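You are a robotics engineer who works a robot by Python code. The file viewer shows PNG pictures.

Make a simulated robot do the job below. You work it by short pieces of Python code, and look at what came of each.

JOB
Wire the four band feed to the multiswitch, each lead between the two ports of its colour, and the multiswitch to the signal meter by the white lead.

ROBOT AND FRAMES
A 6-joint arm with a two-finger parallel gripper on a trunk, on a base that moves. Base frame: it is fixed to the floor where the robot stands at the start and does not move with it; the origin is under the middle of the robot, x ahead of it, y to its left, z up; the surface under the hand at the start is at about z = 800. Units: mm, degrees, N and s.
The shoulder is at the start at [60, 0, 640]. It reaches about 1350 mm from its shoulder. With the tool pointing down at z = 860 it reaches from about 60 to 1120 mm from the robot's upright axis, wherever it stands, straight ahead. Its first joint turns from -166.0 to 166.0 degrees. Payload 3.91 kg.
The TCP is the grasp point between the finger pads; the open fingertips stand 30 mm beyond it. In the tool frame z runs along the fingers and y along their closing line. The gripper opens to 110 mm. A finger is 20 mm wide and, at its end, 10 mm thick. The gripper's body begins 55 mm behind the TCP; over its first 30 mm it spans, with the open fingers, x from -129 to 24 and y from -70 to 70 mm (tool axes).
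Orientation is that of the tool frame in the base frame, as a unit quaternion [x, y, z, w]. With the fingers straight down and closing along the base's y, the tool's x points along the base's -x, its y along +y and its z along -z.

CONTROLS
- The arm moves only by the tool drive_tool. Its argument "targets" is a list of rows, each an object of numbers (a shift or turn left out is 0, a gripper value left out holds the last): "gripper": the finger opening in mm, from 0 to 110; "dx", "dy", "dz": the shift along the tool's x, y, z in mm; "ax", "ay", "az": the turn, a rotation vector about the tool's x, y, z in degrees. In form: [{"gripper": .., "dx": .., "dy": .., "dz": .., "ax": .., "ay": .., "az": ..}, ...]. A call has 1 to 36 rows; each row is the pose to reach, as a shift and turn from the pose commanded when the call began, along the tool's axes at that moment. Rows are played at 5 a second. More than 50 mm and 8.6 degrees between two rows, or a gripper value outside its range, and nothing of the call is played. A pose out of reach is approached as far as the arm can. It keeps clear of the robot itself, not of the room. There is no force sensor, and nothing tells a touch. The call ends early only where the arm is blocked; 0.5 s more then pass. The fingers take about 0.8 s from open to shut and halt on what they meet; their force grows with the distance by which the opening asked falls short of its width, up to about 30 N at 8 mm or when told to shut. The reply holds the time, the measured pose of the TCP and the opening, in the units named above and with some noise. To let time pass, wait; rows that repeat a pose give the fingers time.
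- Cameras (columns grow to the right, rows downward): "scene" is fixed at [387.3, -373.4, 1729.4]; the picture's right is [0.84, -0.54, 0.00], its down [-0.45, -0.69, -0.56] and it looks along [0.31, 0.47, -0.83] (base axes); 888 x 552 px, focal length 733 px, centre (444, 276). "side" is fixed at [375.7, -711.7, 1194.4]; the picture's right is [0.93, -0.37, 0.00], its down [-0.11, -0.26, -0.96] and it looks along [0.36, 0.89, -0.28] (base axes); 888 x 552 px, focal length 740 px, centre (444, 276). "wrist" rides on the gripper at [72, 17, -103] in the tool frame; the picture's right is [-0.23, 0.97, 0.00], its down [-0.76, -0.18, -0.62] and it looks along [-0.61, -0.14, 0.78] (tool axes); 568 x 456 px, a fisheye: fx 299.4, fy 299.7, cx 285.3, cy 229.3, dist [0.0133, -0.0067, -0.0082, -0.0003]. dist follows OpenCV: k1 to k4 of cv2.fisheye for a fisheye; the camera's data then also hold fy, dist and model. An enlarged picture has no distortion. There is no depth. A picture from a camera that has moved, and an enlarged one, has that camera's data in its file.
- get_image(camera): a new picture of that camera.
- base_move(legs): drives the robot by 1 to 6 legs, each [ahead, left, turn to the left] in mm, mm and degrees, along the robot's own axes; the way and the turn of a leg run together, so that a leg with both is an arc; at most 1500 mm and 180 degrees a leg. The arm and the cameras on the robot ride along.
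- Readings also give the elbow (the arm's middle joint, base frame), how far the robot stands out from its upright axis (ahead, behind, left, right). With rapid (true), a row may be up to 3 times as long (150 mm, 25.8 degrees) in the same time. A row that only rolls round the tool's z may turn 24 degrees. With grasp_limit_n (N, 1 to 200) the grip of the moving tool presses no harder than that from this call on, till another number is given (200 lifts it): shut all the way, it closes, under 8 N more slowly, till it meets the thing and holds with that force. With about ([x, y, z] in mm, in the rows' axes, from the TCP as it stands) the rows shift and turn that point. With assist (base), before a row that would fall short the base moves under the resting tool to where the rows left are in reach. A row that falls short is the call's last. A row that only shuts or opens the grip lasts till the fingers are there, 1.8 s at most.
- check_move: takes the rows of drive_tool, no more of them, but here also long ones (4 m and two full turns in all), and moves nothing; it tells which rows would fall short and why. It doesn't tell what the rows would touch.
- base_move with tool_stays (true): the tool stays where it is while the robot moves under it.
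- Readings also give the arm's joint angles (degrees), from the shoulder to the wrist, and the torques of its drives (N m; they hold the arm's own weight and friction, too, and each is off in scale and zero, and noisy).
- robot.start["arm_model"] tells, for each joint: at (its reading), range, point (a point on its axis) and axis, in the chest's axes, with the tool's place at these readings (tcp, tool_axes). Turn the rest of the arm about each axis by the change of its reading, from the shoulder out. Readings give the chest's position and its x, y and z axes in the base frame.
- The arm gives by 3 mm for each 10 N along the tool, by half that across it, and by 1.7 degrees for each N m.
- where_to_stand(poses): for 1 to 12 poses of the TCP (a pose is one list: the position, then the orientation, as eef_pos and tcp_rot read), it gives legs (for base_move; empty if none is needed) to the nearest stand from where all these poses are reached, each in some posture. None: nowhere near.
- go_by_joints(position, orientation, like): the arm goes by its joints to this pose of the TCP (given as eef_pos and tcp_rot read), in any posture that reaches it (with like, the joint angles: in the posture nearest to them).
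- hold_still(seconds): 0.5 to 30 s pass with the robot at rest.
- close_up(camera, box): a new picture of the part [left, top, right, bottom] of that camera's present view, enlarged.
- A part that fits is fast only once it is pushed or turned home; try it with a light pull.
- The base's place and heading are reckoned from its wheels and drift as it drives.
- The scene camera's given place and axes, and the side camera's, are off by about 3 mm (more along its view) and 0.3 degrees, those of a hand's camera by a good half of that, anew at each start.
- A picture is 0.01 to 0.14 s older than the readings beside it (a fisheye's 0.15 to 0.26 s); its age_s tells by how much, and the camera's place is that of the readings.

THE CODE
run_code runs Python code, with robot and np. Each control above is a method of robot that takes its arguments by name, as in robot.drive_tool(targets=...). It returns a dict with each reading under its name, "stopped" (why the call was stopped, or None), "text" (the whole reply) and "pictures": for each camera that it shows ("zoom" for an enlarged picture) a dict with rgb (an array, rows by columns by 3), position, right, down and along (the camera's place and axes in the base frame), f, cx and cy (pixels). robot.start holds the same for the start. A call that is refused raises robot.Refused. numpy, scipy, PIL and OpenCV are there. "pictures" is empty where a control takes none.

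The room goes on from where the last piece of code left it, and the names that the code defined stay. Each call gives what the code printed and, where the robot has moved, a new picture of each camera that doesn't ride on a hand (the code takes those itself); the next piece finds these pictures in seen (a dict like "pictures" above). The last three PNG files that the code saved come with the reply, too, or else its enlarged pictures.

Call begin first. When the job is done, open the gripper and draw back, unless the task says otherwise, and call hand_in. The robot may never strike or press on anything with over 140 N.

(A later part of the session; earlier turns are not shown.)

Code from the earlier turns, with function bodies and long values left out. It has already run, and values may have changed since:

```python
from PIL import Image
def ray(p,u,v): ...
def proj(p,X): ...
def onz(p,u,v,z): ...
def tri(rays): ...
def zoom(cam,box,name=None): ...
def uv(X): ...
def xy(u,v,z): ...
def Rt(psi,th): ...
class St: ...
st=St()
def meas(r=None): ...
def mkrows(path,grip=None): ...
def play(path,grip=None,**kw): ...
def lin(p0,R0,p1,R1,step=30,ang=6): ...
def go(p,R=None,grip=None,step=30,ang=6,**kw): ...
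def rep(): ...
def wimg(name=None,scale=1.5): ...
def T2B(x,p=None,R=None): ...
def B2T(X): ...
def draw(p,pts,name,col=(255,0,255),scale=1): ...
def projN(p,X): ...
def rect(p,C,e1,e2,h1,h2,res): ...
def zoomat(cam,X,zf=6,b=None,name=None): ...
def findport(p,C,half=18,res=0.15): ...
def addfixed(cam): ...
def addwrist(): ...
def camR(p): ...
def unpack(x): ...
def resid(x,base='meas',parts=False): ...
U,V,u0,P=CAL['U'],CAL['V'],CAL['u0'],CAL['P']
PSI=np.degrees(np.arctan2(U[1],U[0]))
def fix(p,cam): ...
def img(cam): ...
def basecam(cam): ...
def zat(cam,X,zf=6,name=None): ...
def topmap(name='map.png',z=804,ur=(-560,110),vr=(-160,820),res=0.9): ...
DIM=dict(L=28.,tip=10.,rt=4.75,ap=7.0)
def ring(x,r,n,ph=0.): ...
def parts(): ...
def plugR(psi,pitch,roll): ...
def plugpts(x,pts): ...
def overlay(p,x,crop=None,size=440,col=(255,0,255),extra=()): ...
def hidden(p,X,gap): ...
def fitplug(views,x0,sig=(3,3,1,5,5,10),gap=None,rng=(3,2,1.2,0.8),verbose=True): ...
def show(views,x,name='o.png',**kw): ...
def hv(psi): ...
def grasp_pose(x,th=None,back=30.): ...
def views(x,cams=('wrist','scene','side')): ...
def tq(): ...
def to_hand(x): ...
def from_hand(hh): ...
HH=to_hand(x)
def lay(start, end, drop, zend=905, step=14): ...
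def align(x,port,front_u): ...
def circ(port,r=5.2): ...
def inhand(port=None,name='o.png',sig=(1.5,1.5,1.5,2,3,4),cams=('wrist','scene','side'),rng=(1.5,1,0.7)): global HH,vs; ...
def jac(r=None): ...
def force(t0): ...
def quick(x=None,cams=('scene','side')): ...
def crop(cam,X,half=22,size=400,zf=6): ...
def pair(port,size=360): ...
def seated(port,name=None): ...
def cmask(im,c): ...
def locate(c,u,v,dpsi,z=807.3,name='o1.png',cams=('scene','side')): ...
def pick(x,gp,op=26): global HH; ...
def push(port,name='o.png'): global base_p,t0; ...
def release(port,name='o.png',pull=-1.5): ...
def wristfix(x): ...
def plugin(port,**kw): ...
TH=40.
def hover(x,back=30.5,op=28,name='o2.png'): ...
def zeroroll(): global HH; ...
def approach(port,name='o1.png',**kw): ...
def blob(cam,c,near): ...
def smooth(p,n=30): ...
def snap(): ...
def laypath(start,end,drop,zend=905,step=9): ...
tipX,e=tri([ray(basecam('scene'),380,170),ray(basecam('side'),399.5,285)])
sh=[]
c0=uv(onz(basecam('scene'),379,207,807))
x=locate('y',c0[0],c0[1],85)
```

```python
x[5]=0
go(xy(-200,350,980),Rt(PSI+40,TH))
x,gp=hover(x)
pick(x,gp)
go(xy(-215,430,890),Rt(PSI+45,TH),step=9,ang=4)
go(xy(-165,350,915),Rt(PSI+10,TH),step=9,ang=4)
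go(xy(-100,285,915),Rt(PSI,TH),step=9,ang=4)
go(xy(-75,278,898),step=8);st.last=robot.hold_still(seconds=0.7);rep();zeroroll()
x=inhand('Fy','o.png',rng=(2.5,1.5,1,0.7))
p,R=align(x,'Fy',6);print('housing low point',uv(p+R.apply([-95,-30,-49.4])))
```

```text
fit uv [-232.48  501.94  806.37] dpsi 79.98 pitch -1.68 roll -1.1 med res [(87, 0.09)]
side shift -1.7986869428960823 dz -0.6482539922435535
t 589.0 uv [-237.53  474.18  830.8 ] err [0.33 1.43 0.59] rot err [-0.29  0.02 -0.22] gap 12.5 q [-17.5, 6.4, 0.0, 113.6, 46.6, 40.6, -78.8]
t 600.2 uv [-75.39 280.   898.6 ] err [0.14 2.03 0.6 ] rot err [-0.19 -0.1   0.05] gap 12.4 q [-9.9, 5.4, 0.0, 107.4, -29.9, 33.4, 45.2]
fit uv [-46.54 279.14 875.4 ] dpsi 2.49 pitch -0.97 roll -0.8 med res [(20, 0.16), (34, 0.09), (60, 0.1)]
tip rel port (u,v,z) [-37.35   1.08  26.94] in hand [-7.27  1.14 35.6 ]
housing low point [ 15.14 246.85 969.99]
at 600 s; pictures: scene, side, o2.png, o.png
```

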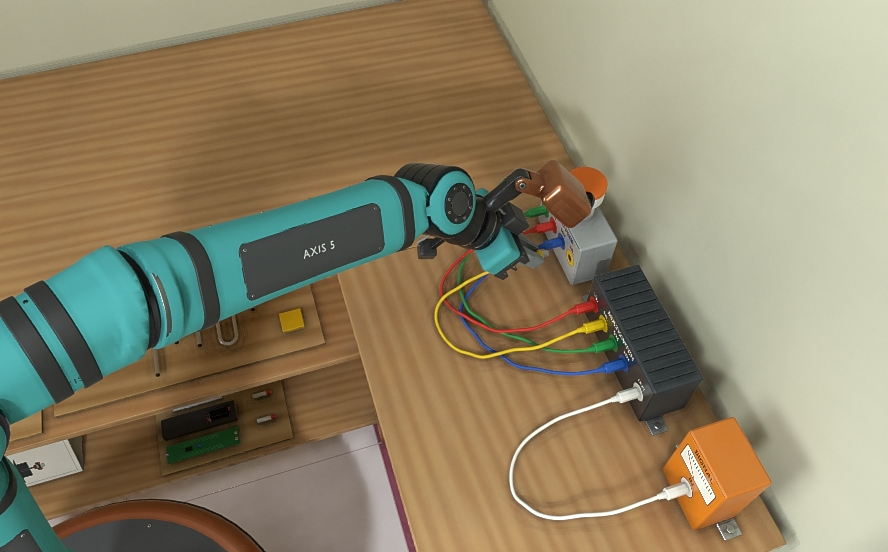

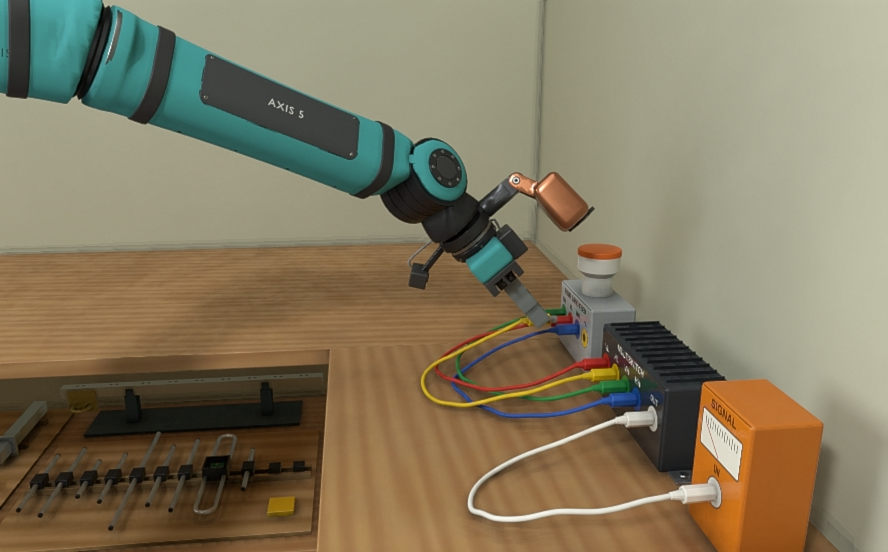

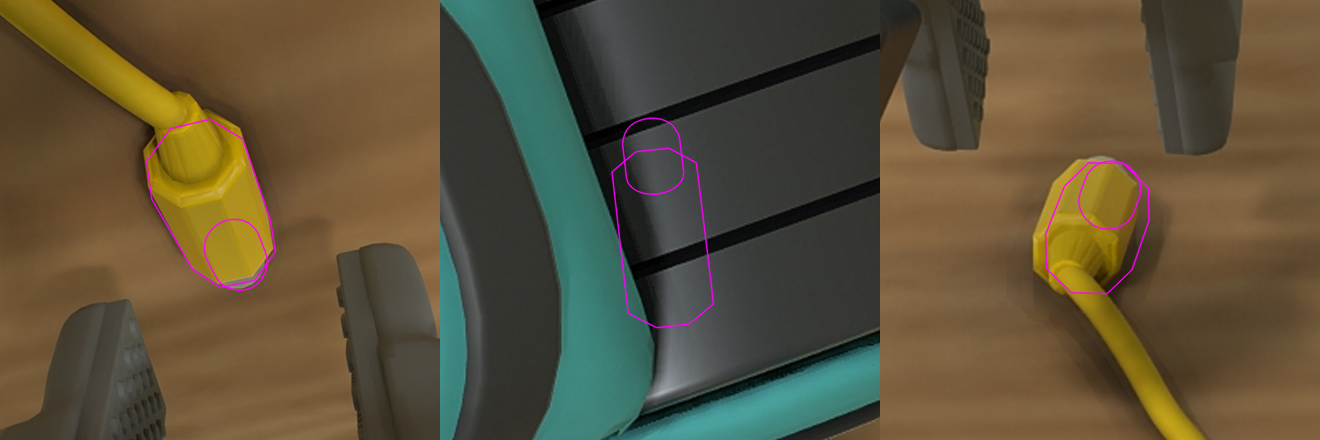

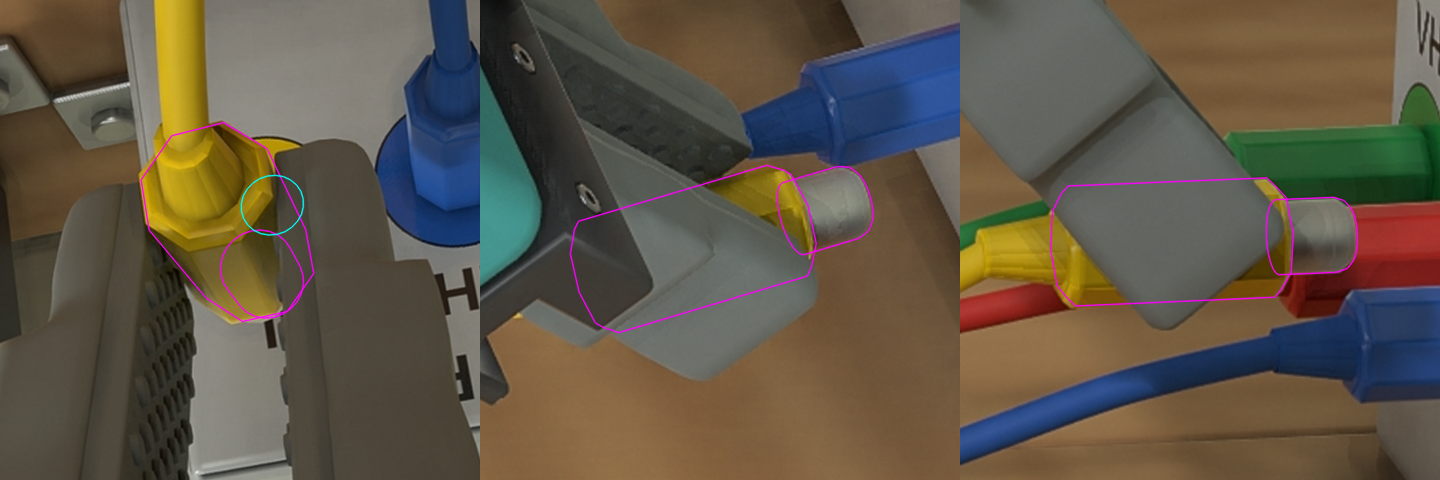

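```python
x=from_hand(HH);x[3]=PSI;x[5]=0;HH=to_hand(x)
sg=(1.5,1.5,1.5,0.2,3,3)
x=inhand('Fy','o3.png',sig=sg,cams=('scene','side'))
plugin('Fy',sig=sg)
```

```text
fit uv [-46.51 279.55 875.2 ] dpsi 0.01 pitch -0.07 roll -0.1 med res [(34, 0.1), (59, 0.12)]
tip rel port (u,v,z) [-37.31   1.09  26.89] in hand [-7.17  1.55 35.78]
fit uv [-18.11 276.9  849.1 ] dpsi 0.06 pitch -0.08 roll 0.3 med res [(18, 0.17), (34, 0.2), (56, 0.09)]
tip rel port (u,v,z) [-8.91 -1.55  0.79] in hand [-6.83 -0.01 34.45]
not pushed
at 603 s; pictures: scene, side, o3.png, o1.png
```

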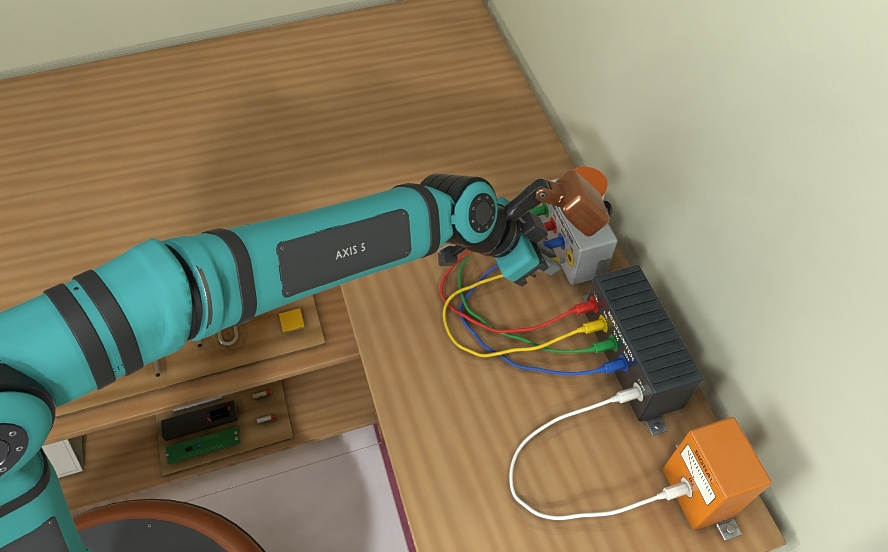

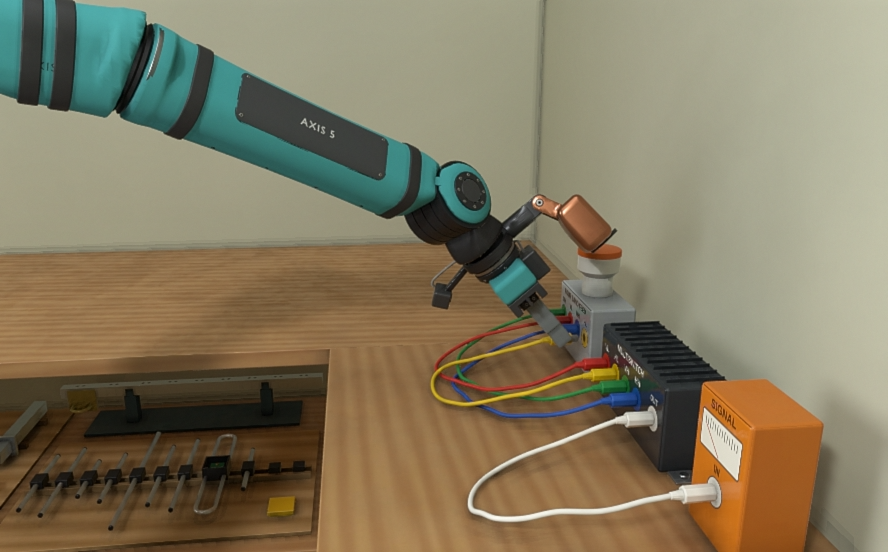

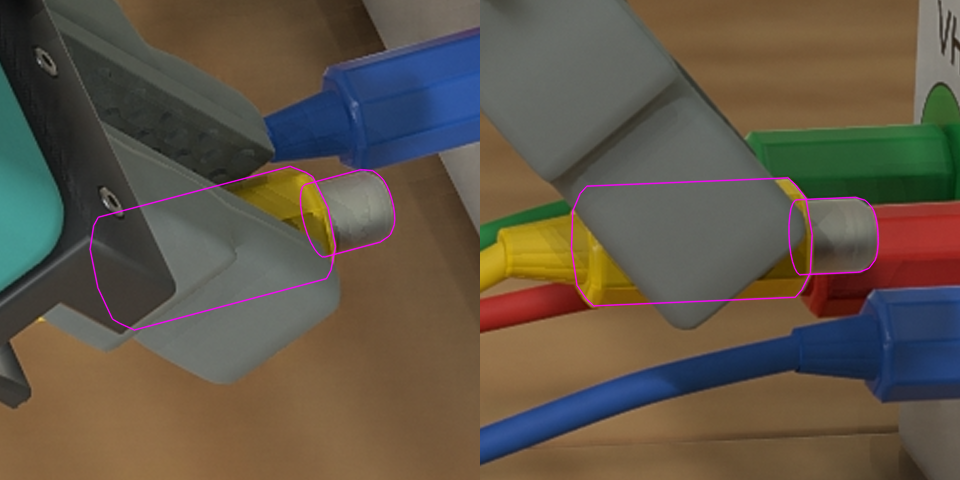

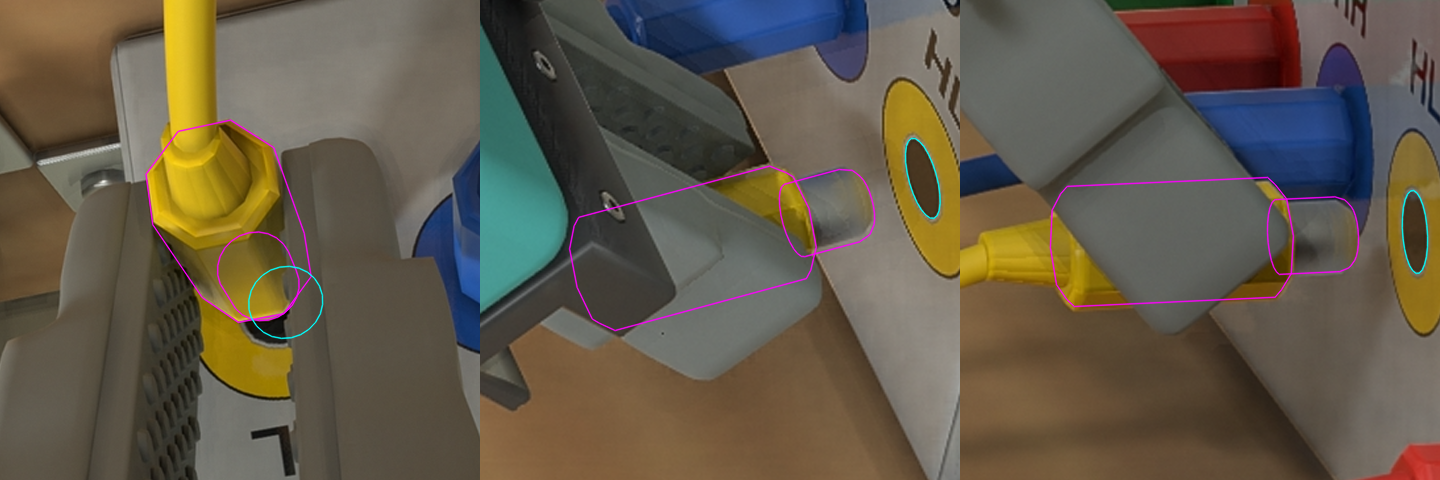

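```python
x=inhand('Fy','o3.png',sig=sg,cams=('scene','side'))
p,R=align(x,'Fy',-14);go(p,R,step=2);st.last=robot.hold_still(seconds=0.7)
x=inhand('Fy','o1.png',sig=sg,cams=('scene','side'))
tipoff=uv(plugpts(x,np.array([[DIM['tip'],0,0]]))[0])-uv(P['Fy'])
if abs(tipoff[1])<1 and abs(tipoff[2])<1: push('Fy')
```

```text
fit uv [-18.01 277.46 848.72] dpsi 0.07 pitch -0.03 roll 0.3 med res [(32, 0.13), (56, 0.05)]
tip rel port (u,v,z) [-8.81 -1.    0.41] in hand [-6.66  0.54 34.81]
fit uv [-13.34 278.66 849.02] dpsi 0.01 pitch 0.00 roll 0.4 med res [(33, 0.13), (55, 0.07)]
tip rel port (u,v,z) [-4.14  0.2   0.72] in hand [-7.63  0.74 34.68]
-8 F [ 6.06  1.34 -4.02] meas [-0.92  1.54  1.09] 12.4
-5 F [ 7.43  1.88 -2.1 ] meas [-2.37  1.54  0.29] 12.4
-2 F [12.69  3.43 -0.55] meas [-3.46  0.61  0.99] 12.4
1 F [10.82  2.45 -0.86] meas [-4.07  0.94 -0.01] 12.4
3 F [11.85  2.86 -0.88] meas [-3.77  1.25  0.99] 12.4
4.5 F [16.64  2.64 -0.16] meas [-5.05  1.2   1.09] 12.4
6 F [20.12  2.32 -0.24] meas [-6.45  1.23  1.19] 12.4
at 611 s; pictures: scene, side, o3.png, o1.png, o.png
```

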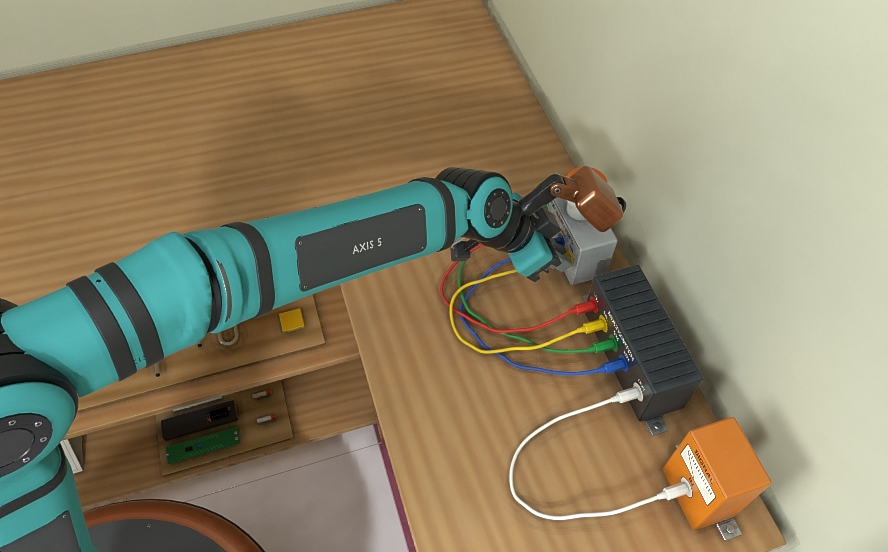

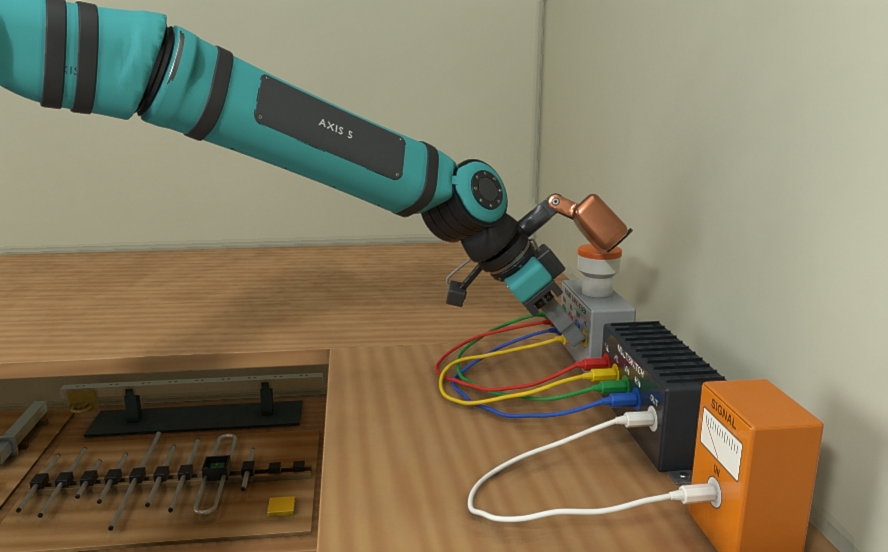

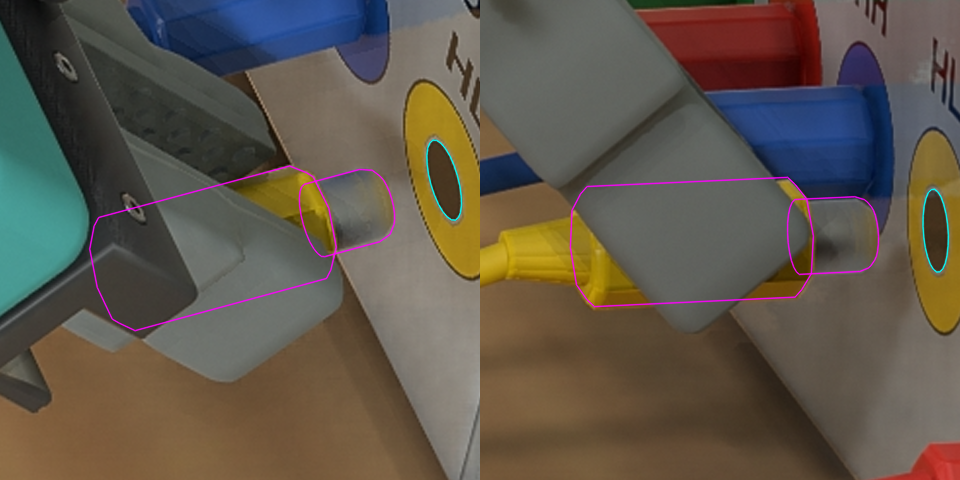

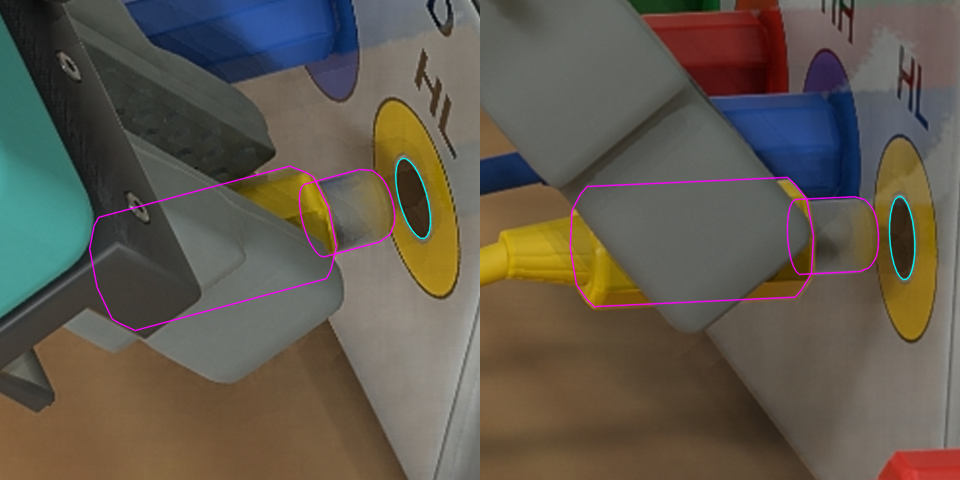

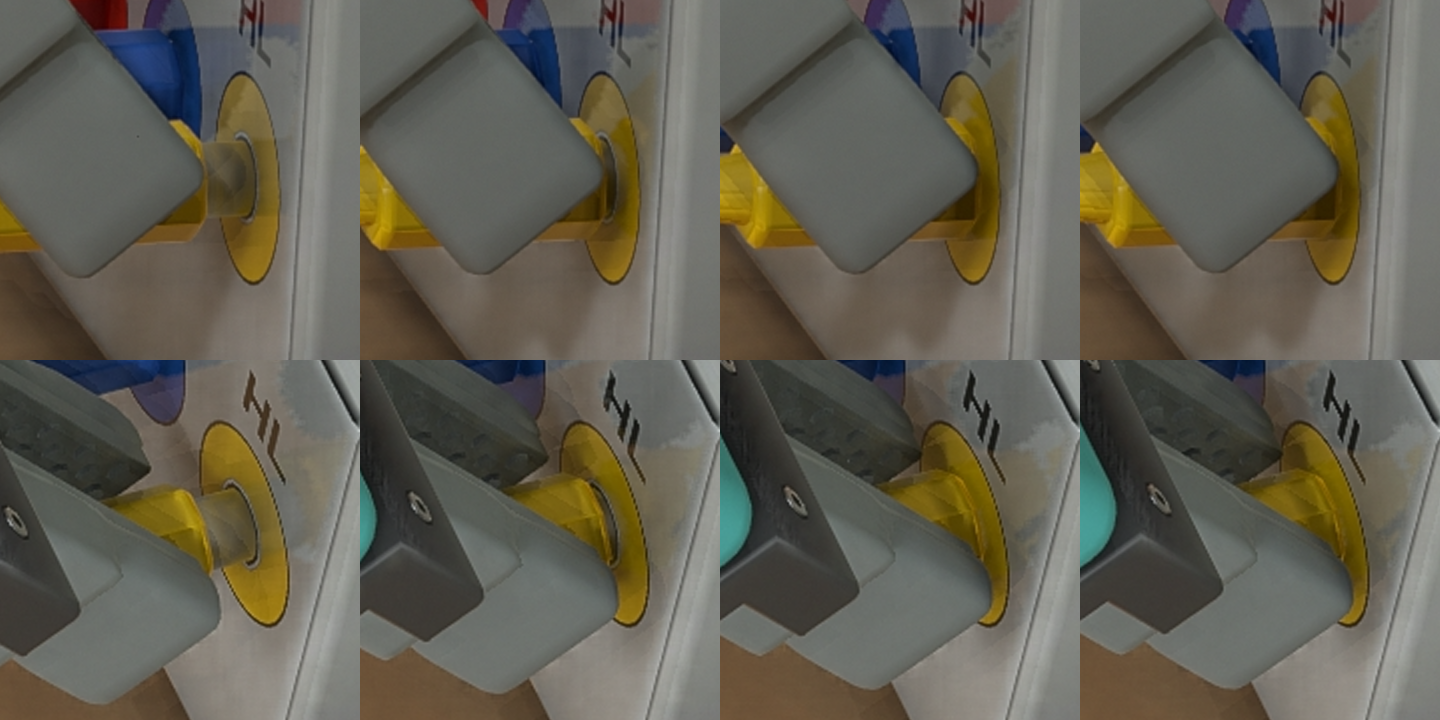

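```python
release('Fy','o3.png',pull=-2)
go(xy(-150,330,1000),step=20)
go(xy(-300,520,1100),Rt(PSI,25),grip=110,step=25);st.last=robot.hold_still(seconds=6);rep()
for k in P: seated(k)
ims=[np.vstack([crop('side',P[k]-U*10,half=26,size=300),crop('scene',P[k]-U*10,half=26,size=300)]) for k in P]
Image.fromarray(np.vstack([np.hstack(ims[:5]),np.hstack(ims[5:])])).save('o.png')
zoom('side',[420,230,840,552],'z1.png');
```

```text
0.3 F [ 4.67  0.03 -1.16] meas [-0.92  1.08  0.89] 12.4
-2 F [-2.39  1.41 -1.8 ] meas [1.19 1.03 0.69] 12.4
4.5 F [12.86  3.27 -1.53] meas [-5.12  1.08  0.99] 12.4
0.7 F [ 4.45 -1.1  -2.46] meas [-1.42  1.05  0.79] 12.4
Fy front [-0.26 -0.74  0.38] yaw 1.0 pitch -0.6 roll -13.7
t 628.4 uv [-301.3   521.56 1099.8 ] err [-0.85  1.84 -0.2 ] rot err [-0.04  0.07 -0.16] gap 109.9 q [-37.5, 4.0, 0.0, 84.6, -20.4, 76.3, 54.9]
Fg front [ 0.11 -0.4  -0.08] yaw 0.3 pitch -0.3 roll -12.1
Fr front [-0.18 -0.43  0.55] yaw 0.2 pitch 0.3 roll -7.8
Fb front [-0.4  -0.81  0.61] yaw 1.1 pitch -0.3 roll -9.5
Fy front [0.09 0.11 0.13] yaw -0.3 pitch 0.3 roll -7.0
Mr front [ 0.26 -0.02 -0.49] yaw -0.1 pitch -1.0 roll -7.3
My front [-0.32 -0.63  1.21] yaw -0.6 pitch 0.9 roll -23.8
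Mg front [-0.31 -0.26  0.67] yaw -0.2 pitch 0.4 roll 12.4
Mb front [-0.3  -0.14  0.22] yaw -0.3 pitch 0.1 roll 2.7
Mw front [-0.24 -0.01  0.03] yaw 0.1 pitch -0.3 roll -2.0
Sw front [-0.31 -0.07 -0.01] yaw -0.0 pitch 0.7 roll -3.0
at 628 s; pictures: scene, side, o3.png, o.png, z1.png
```

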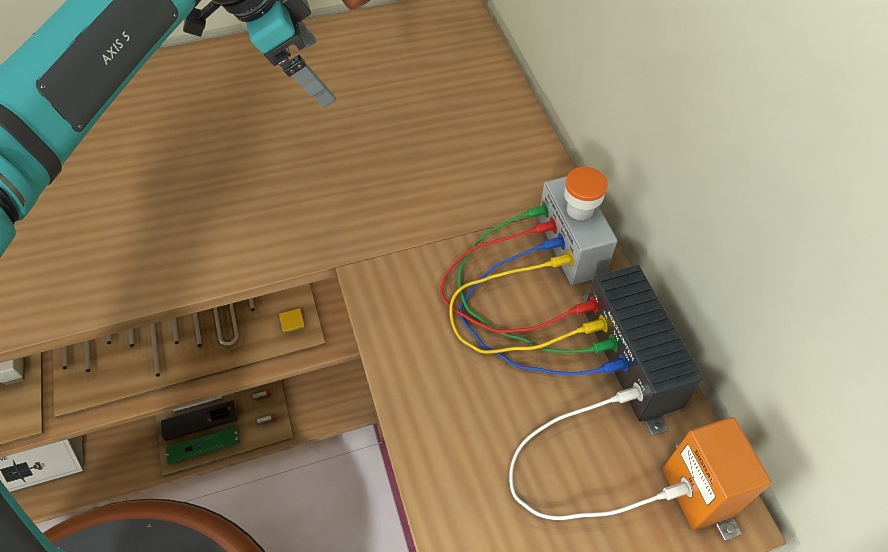

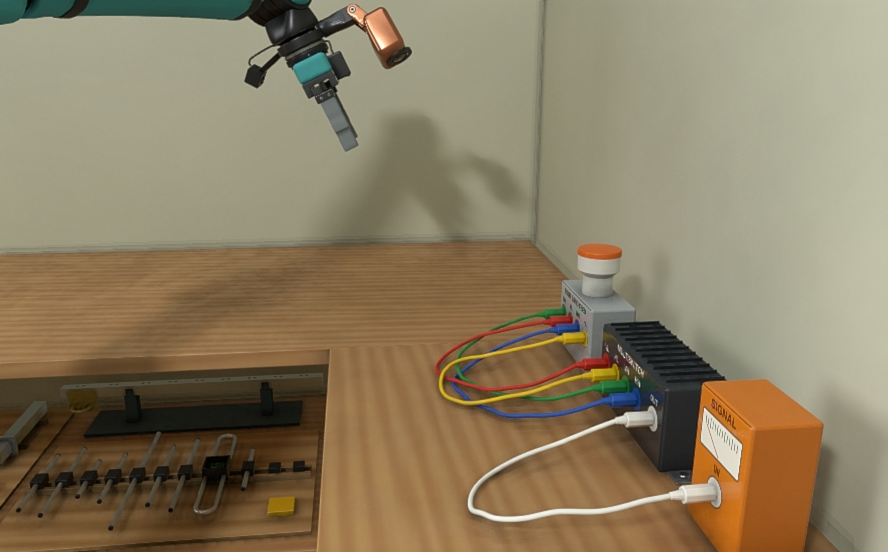

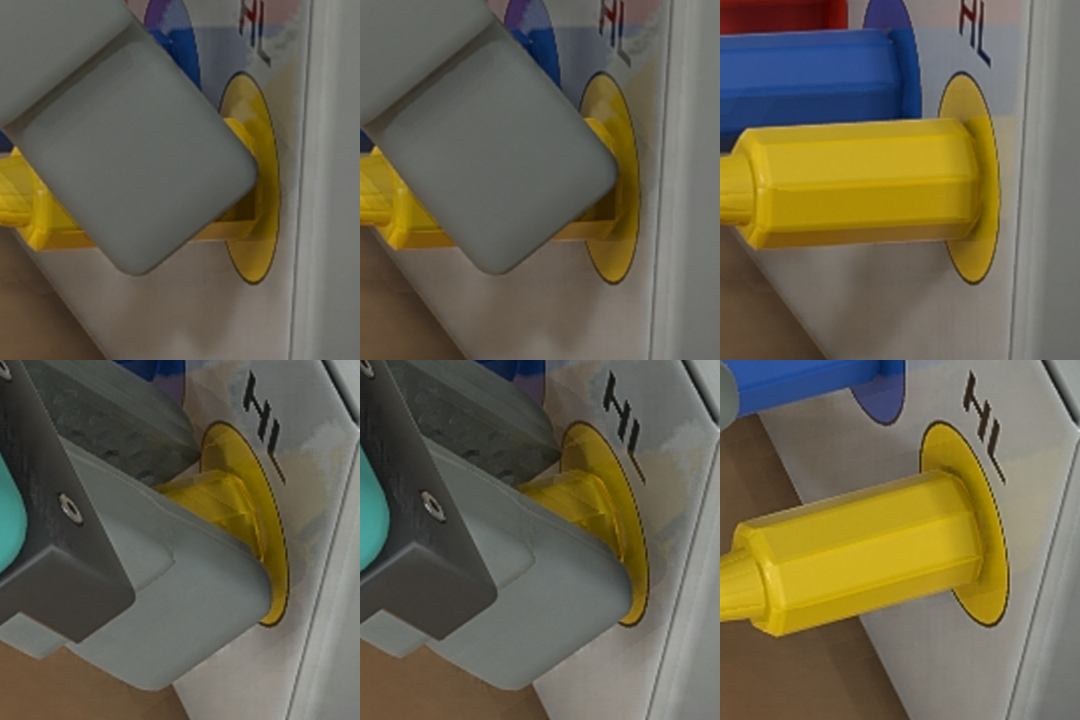

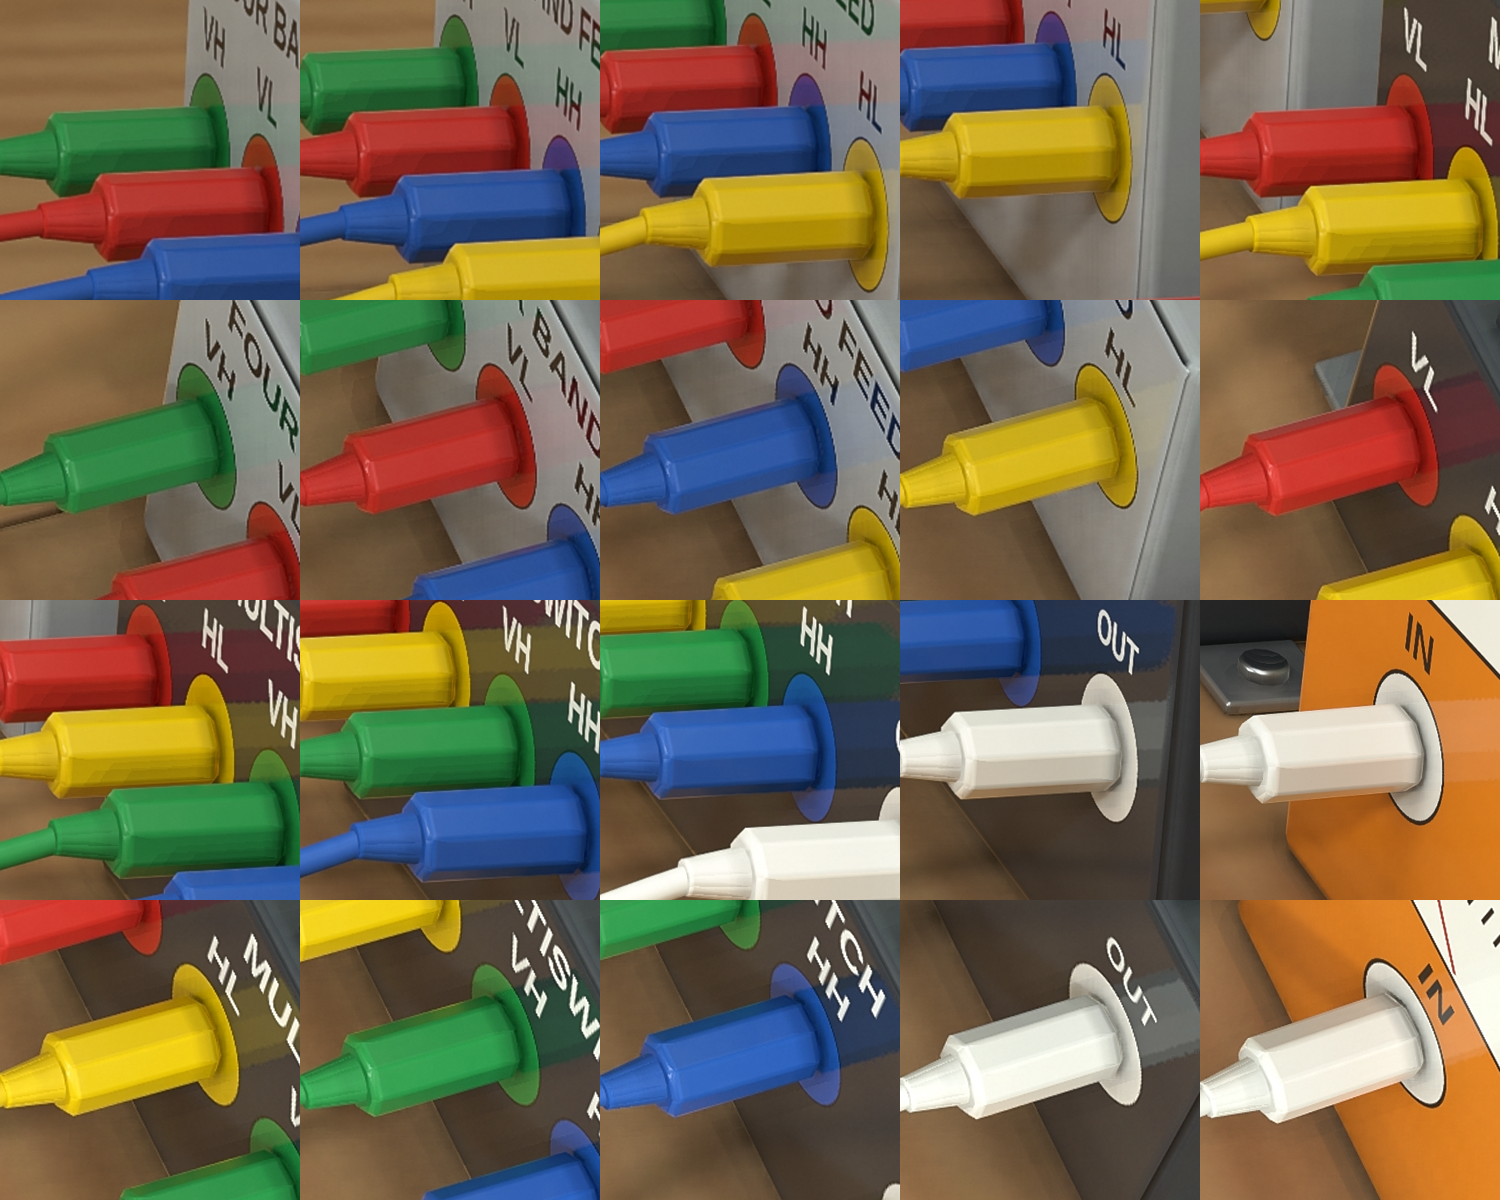

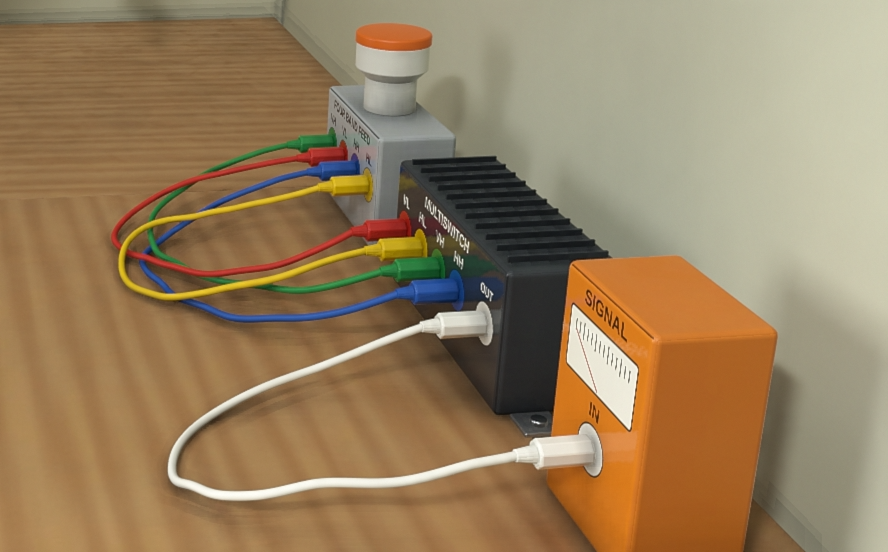

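Request:
hand_in()

```text
Handed in.
```

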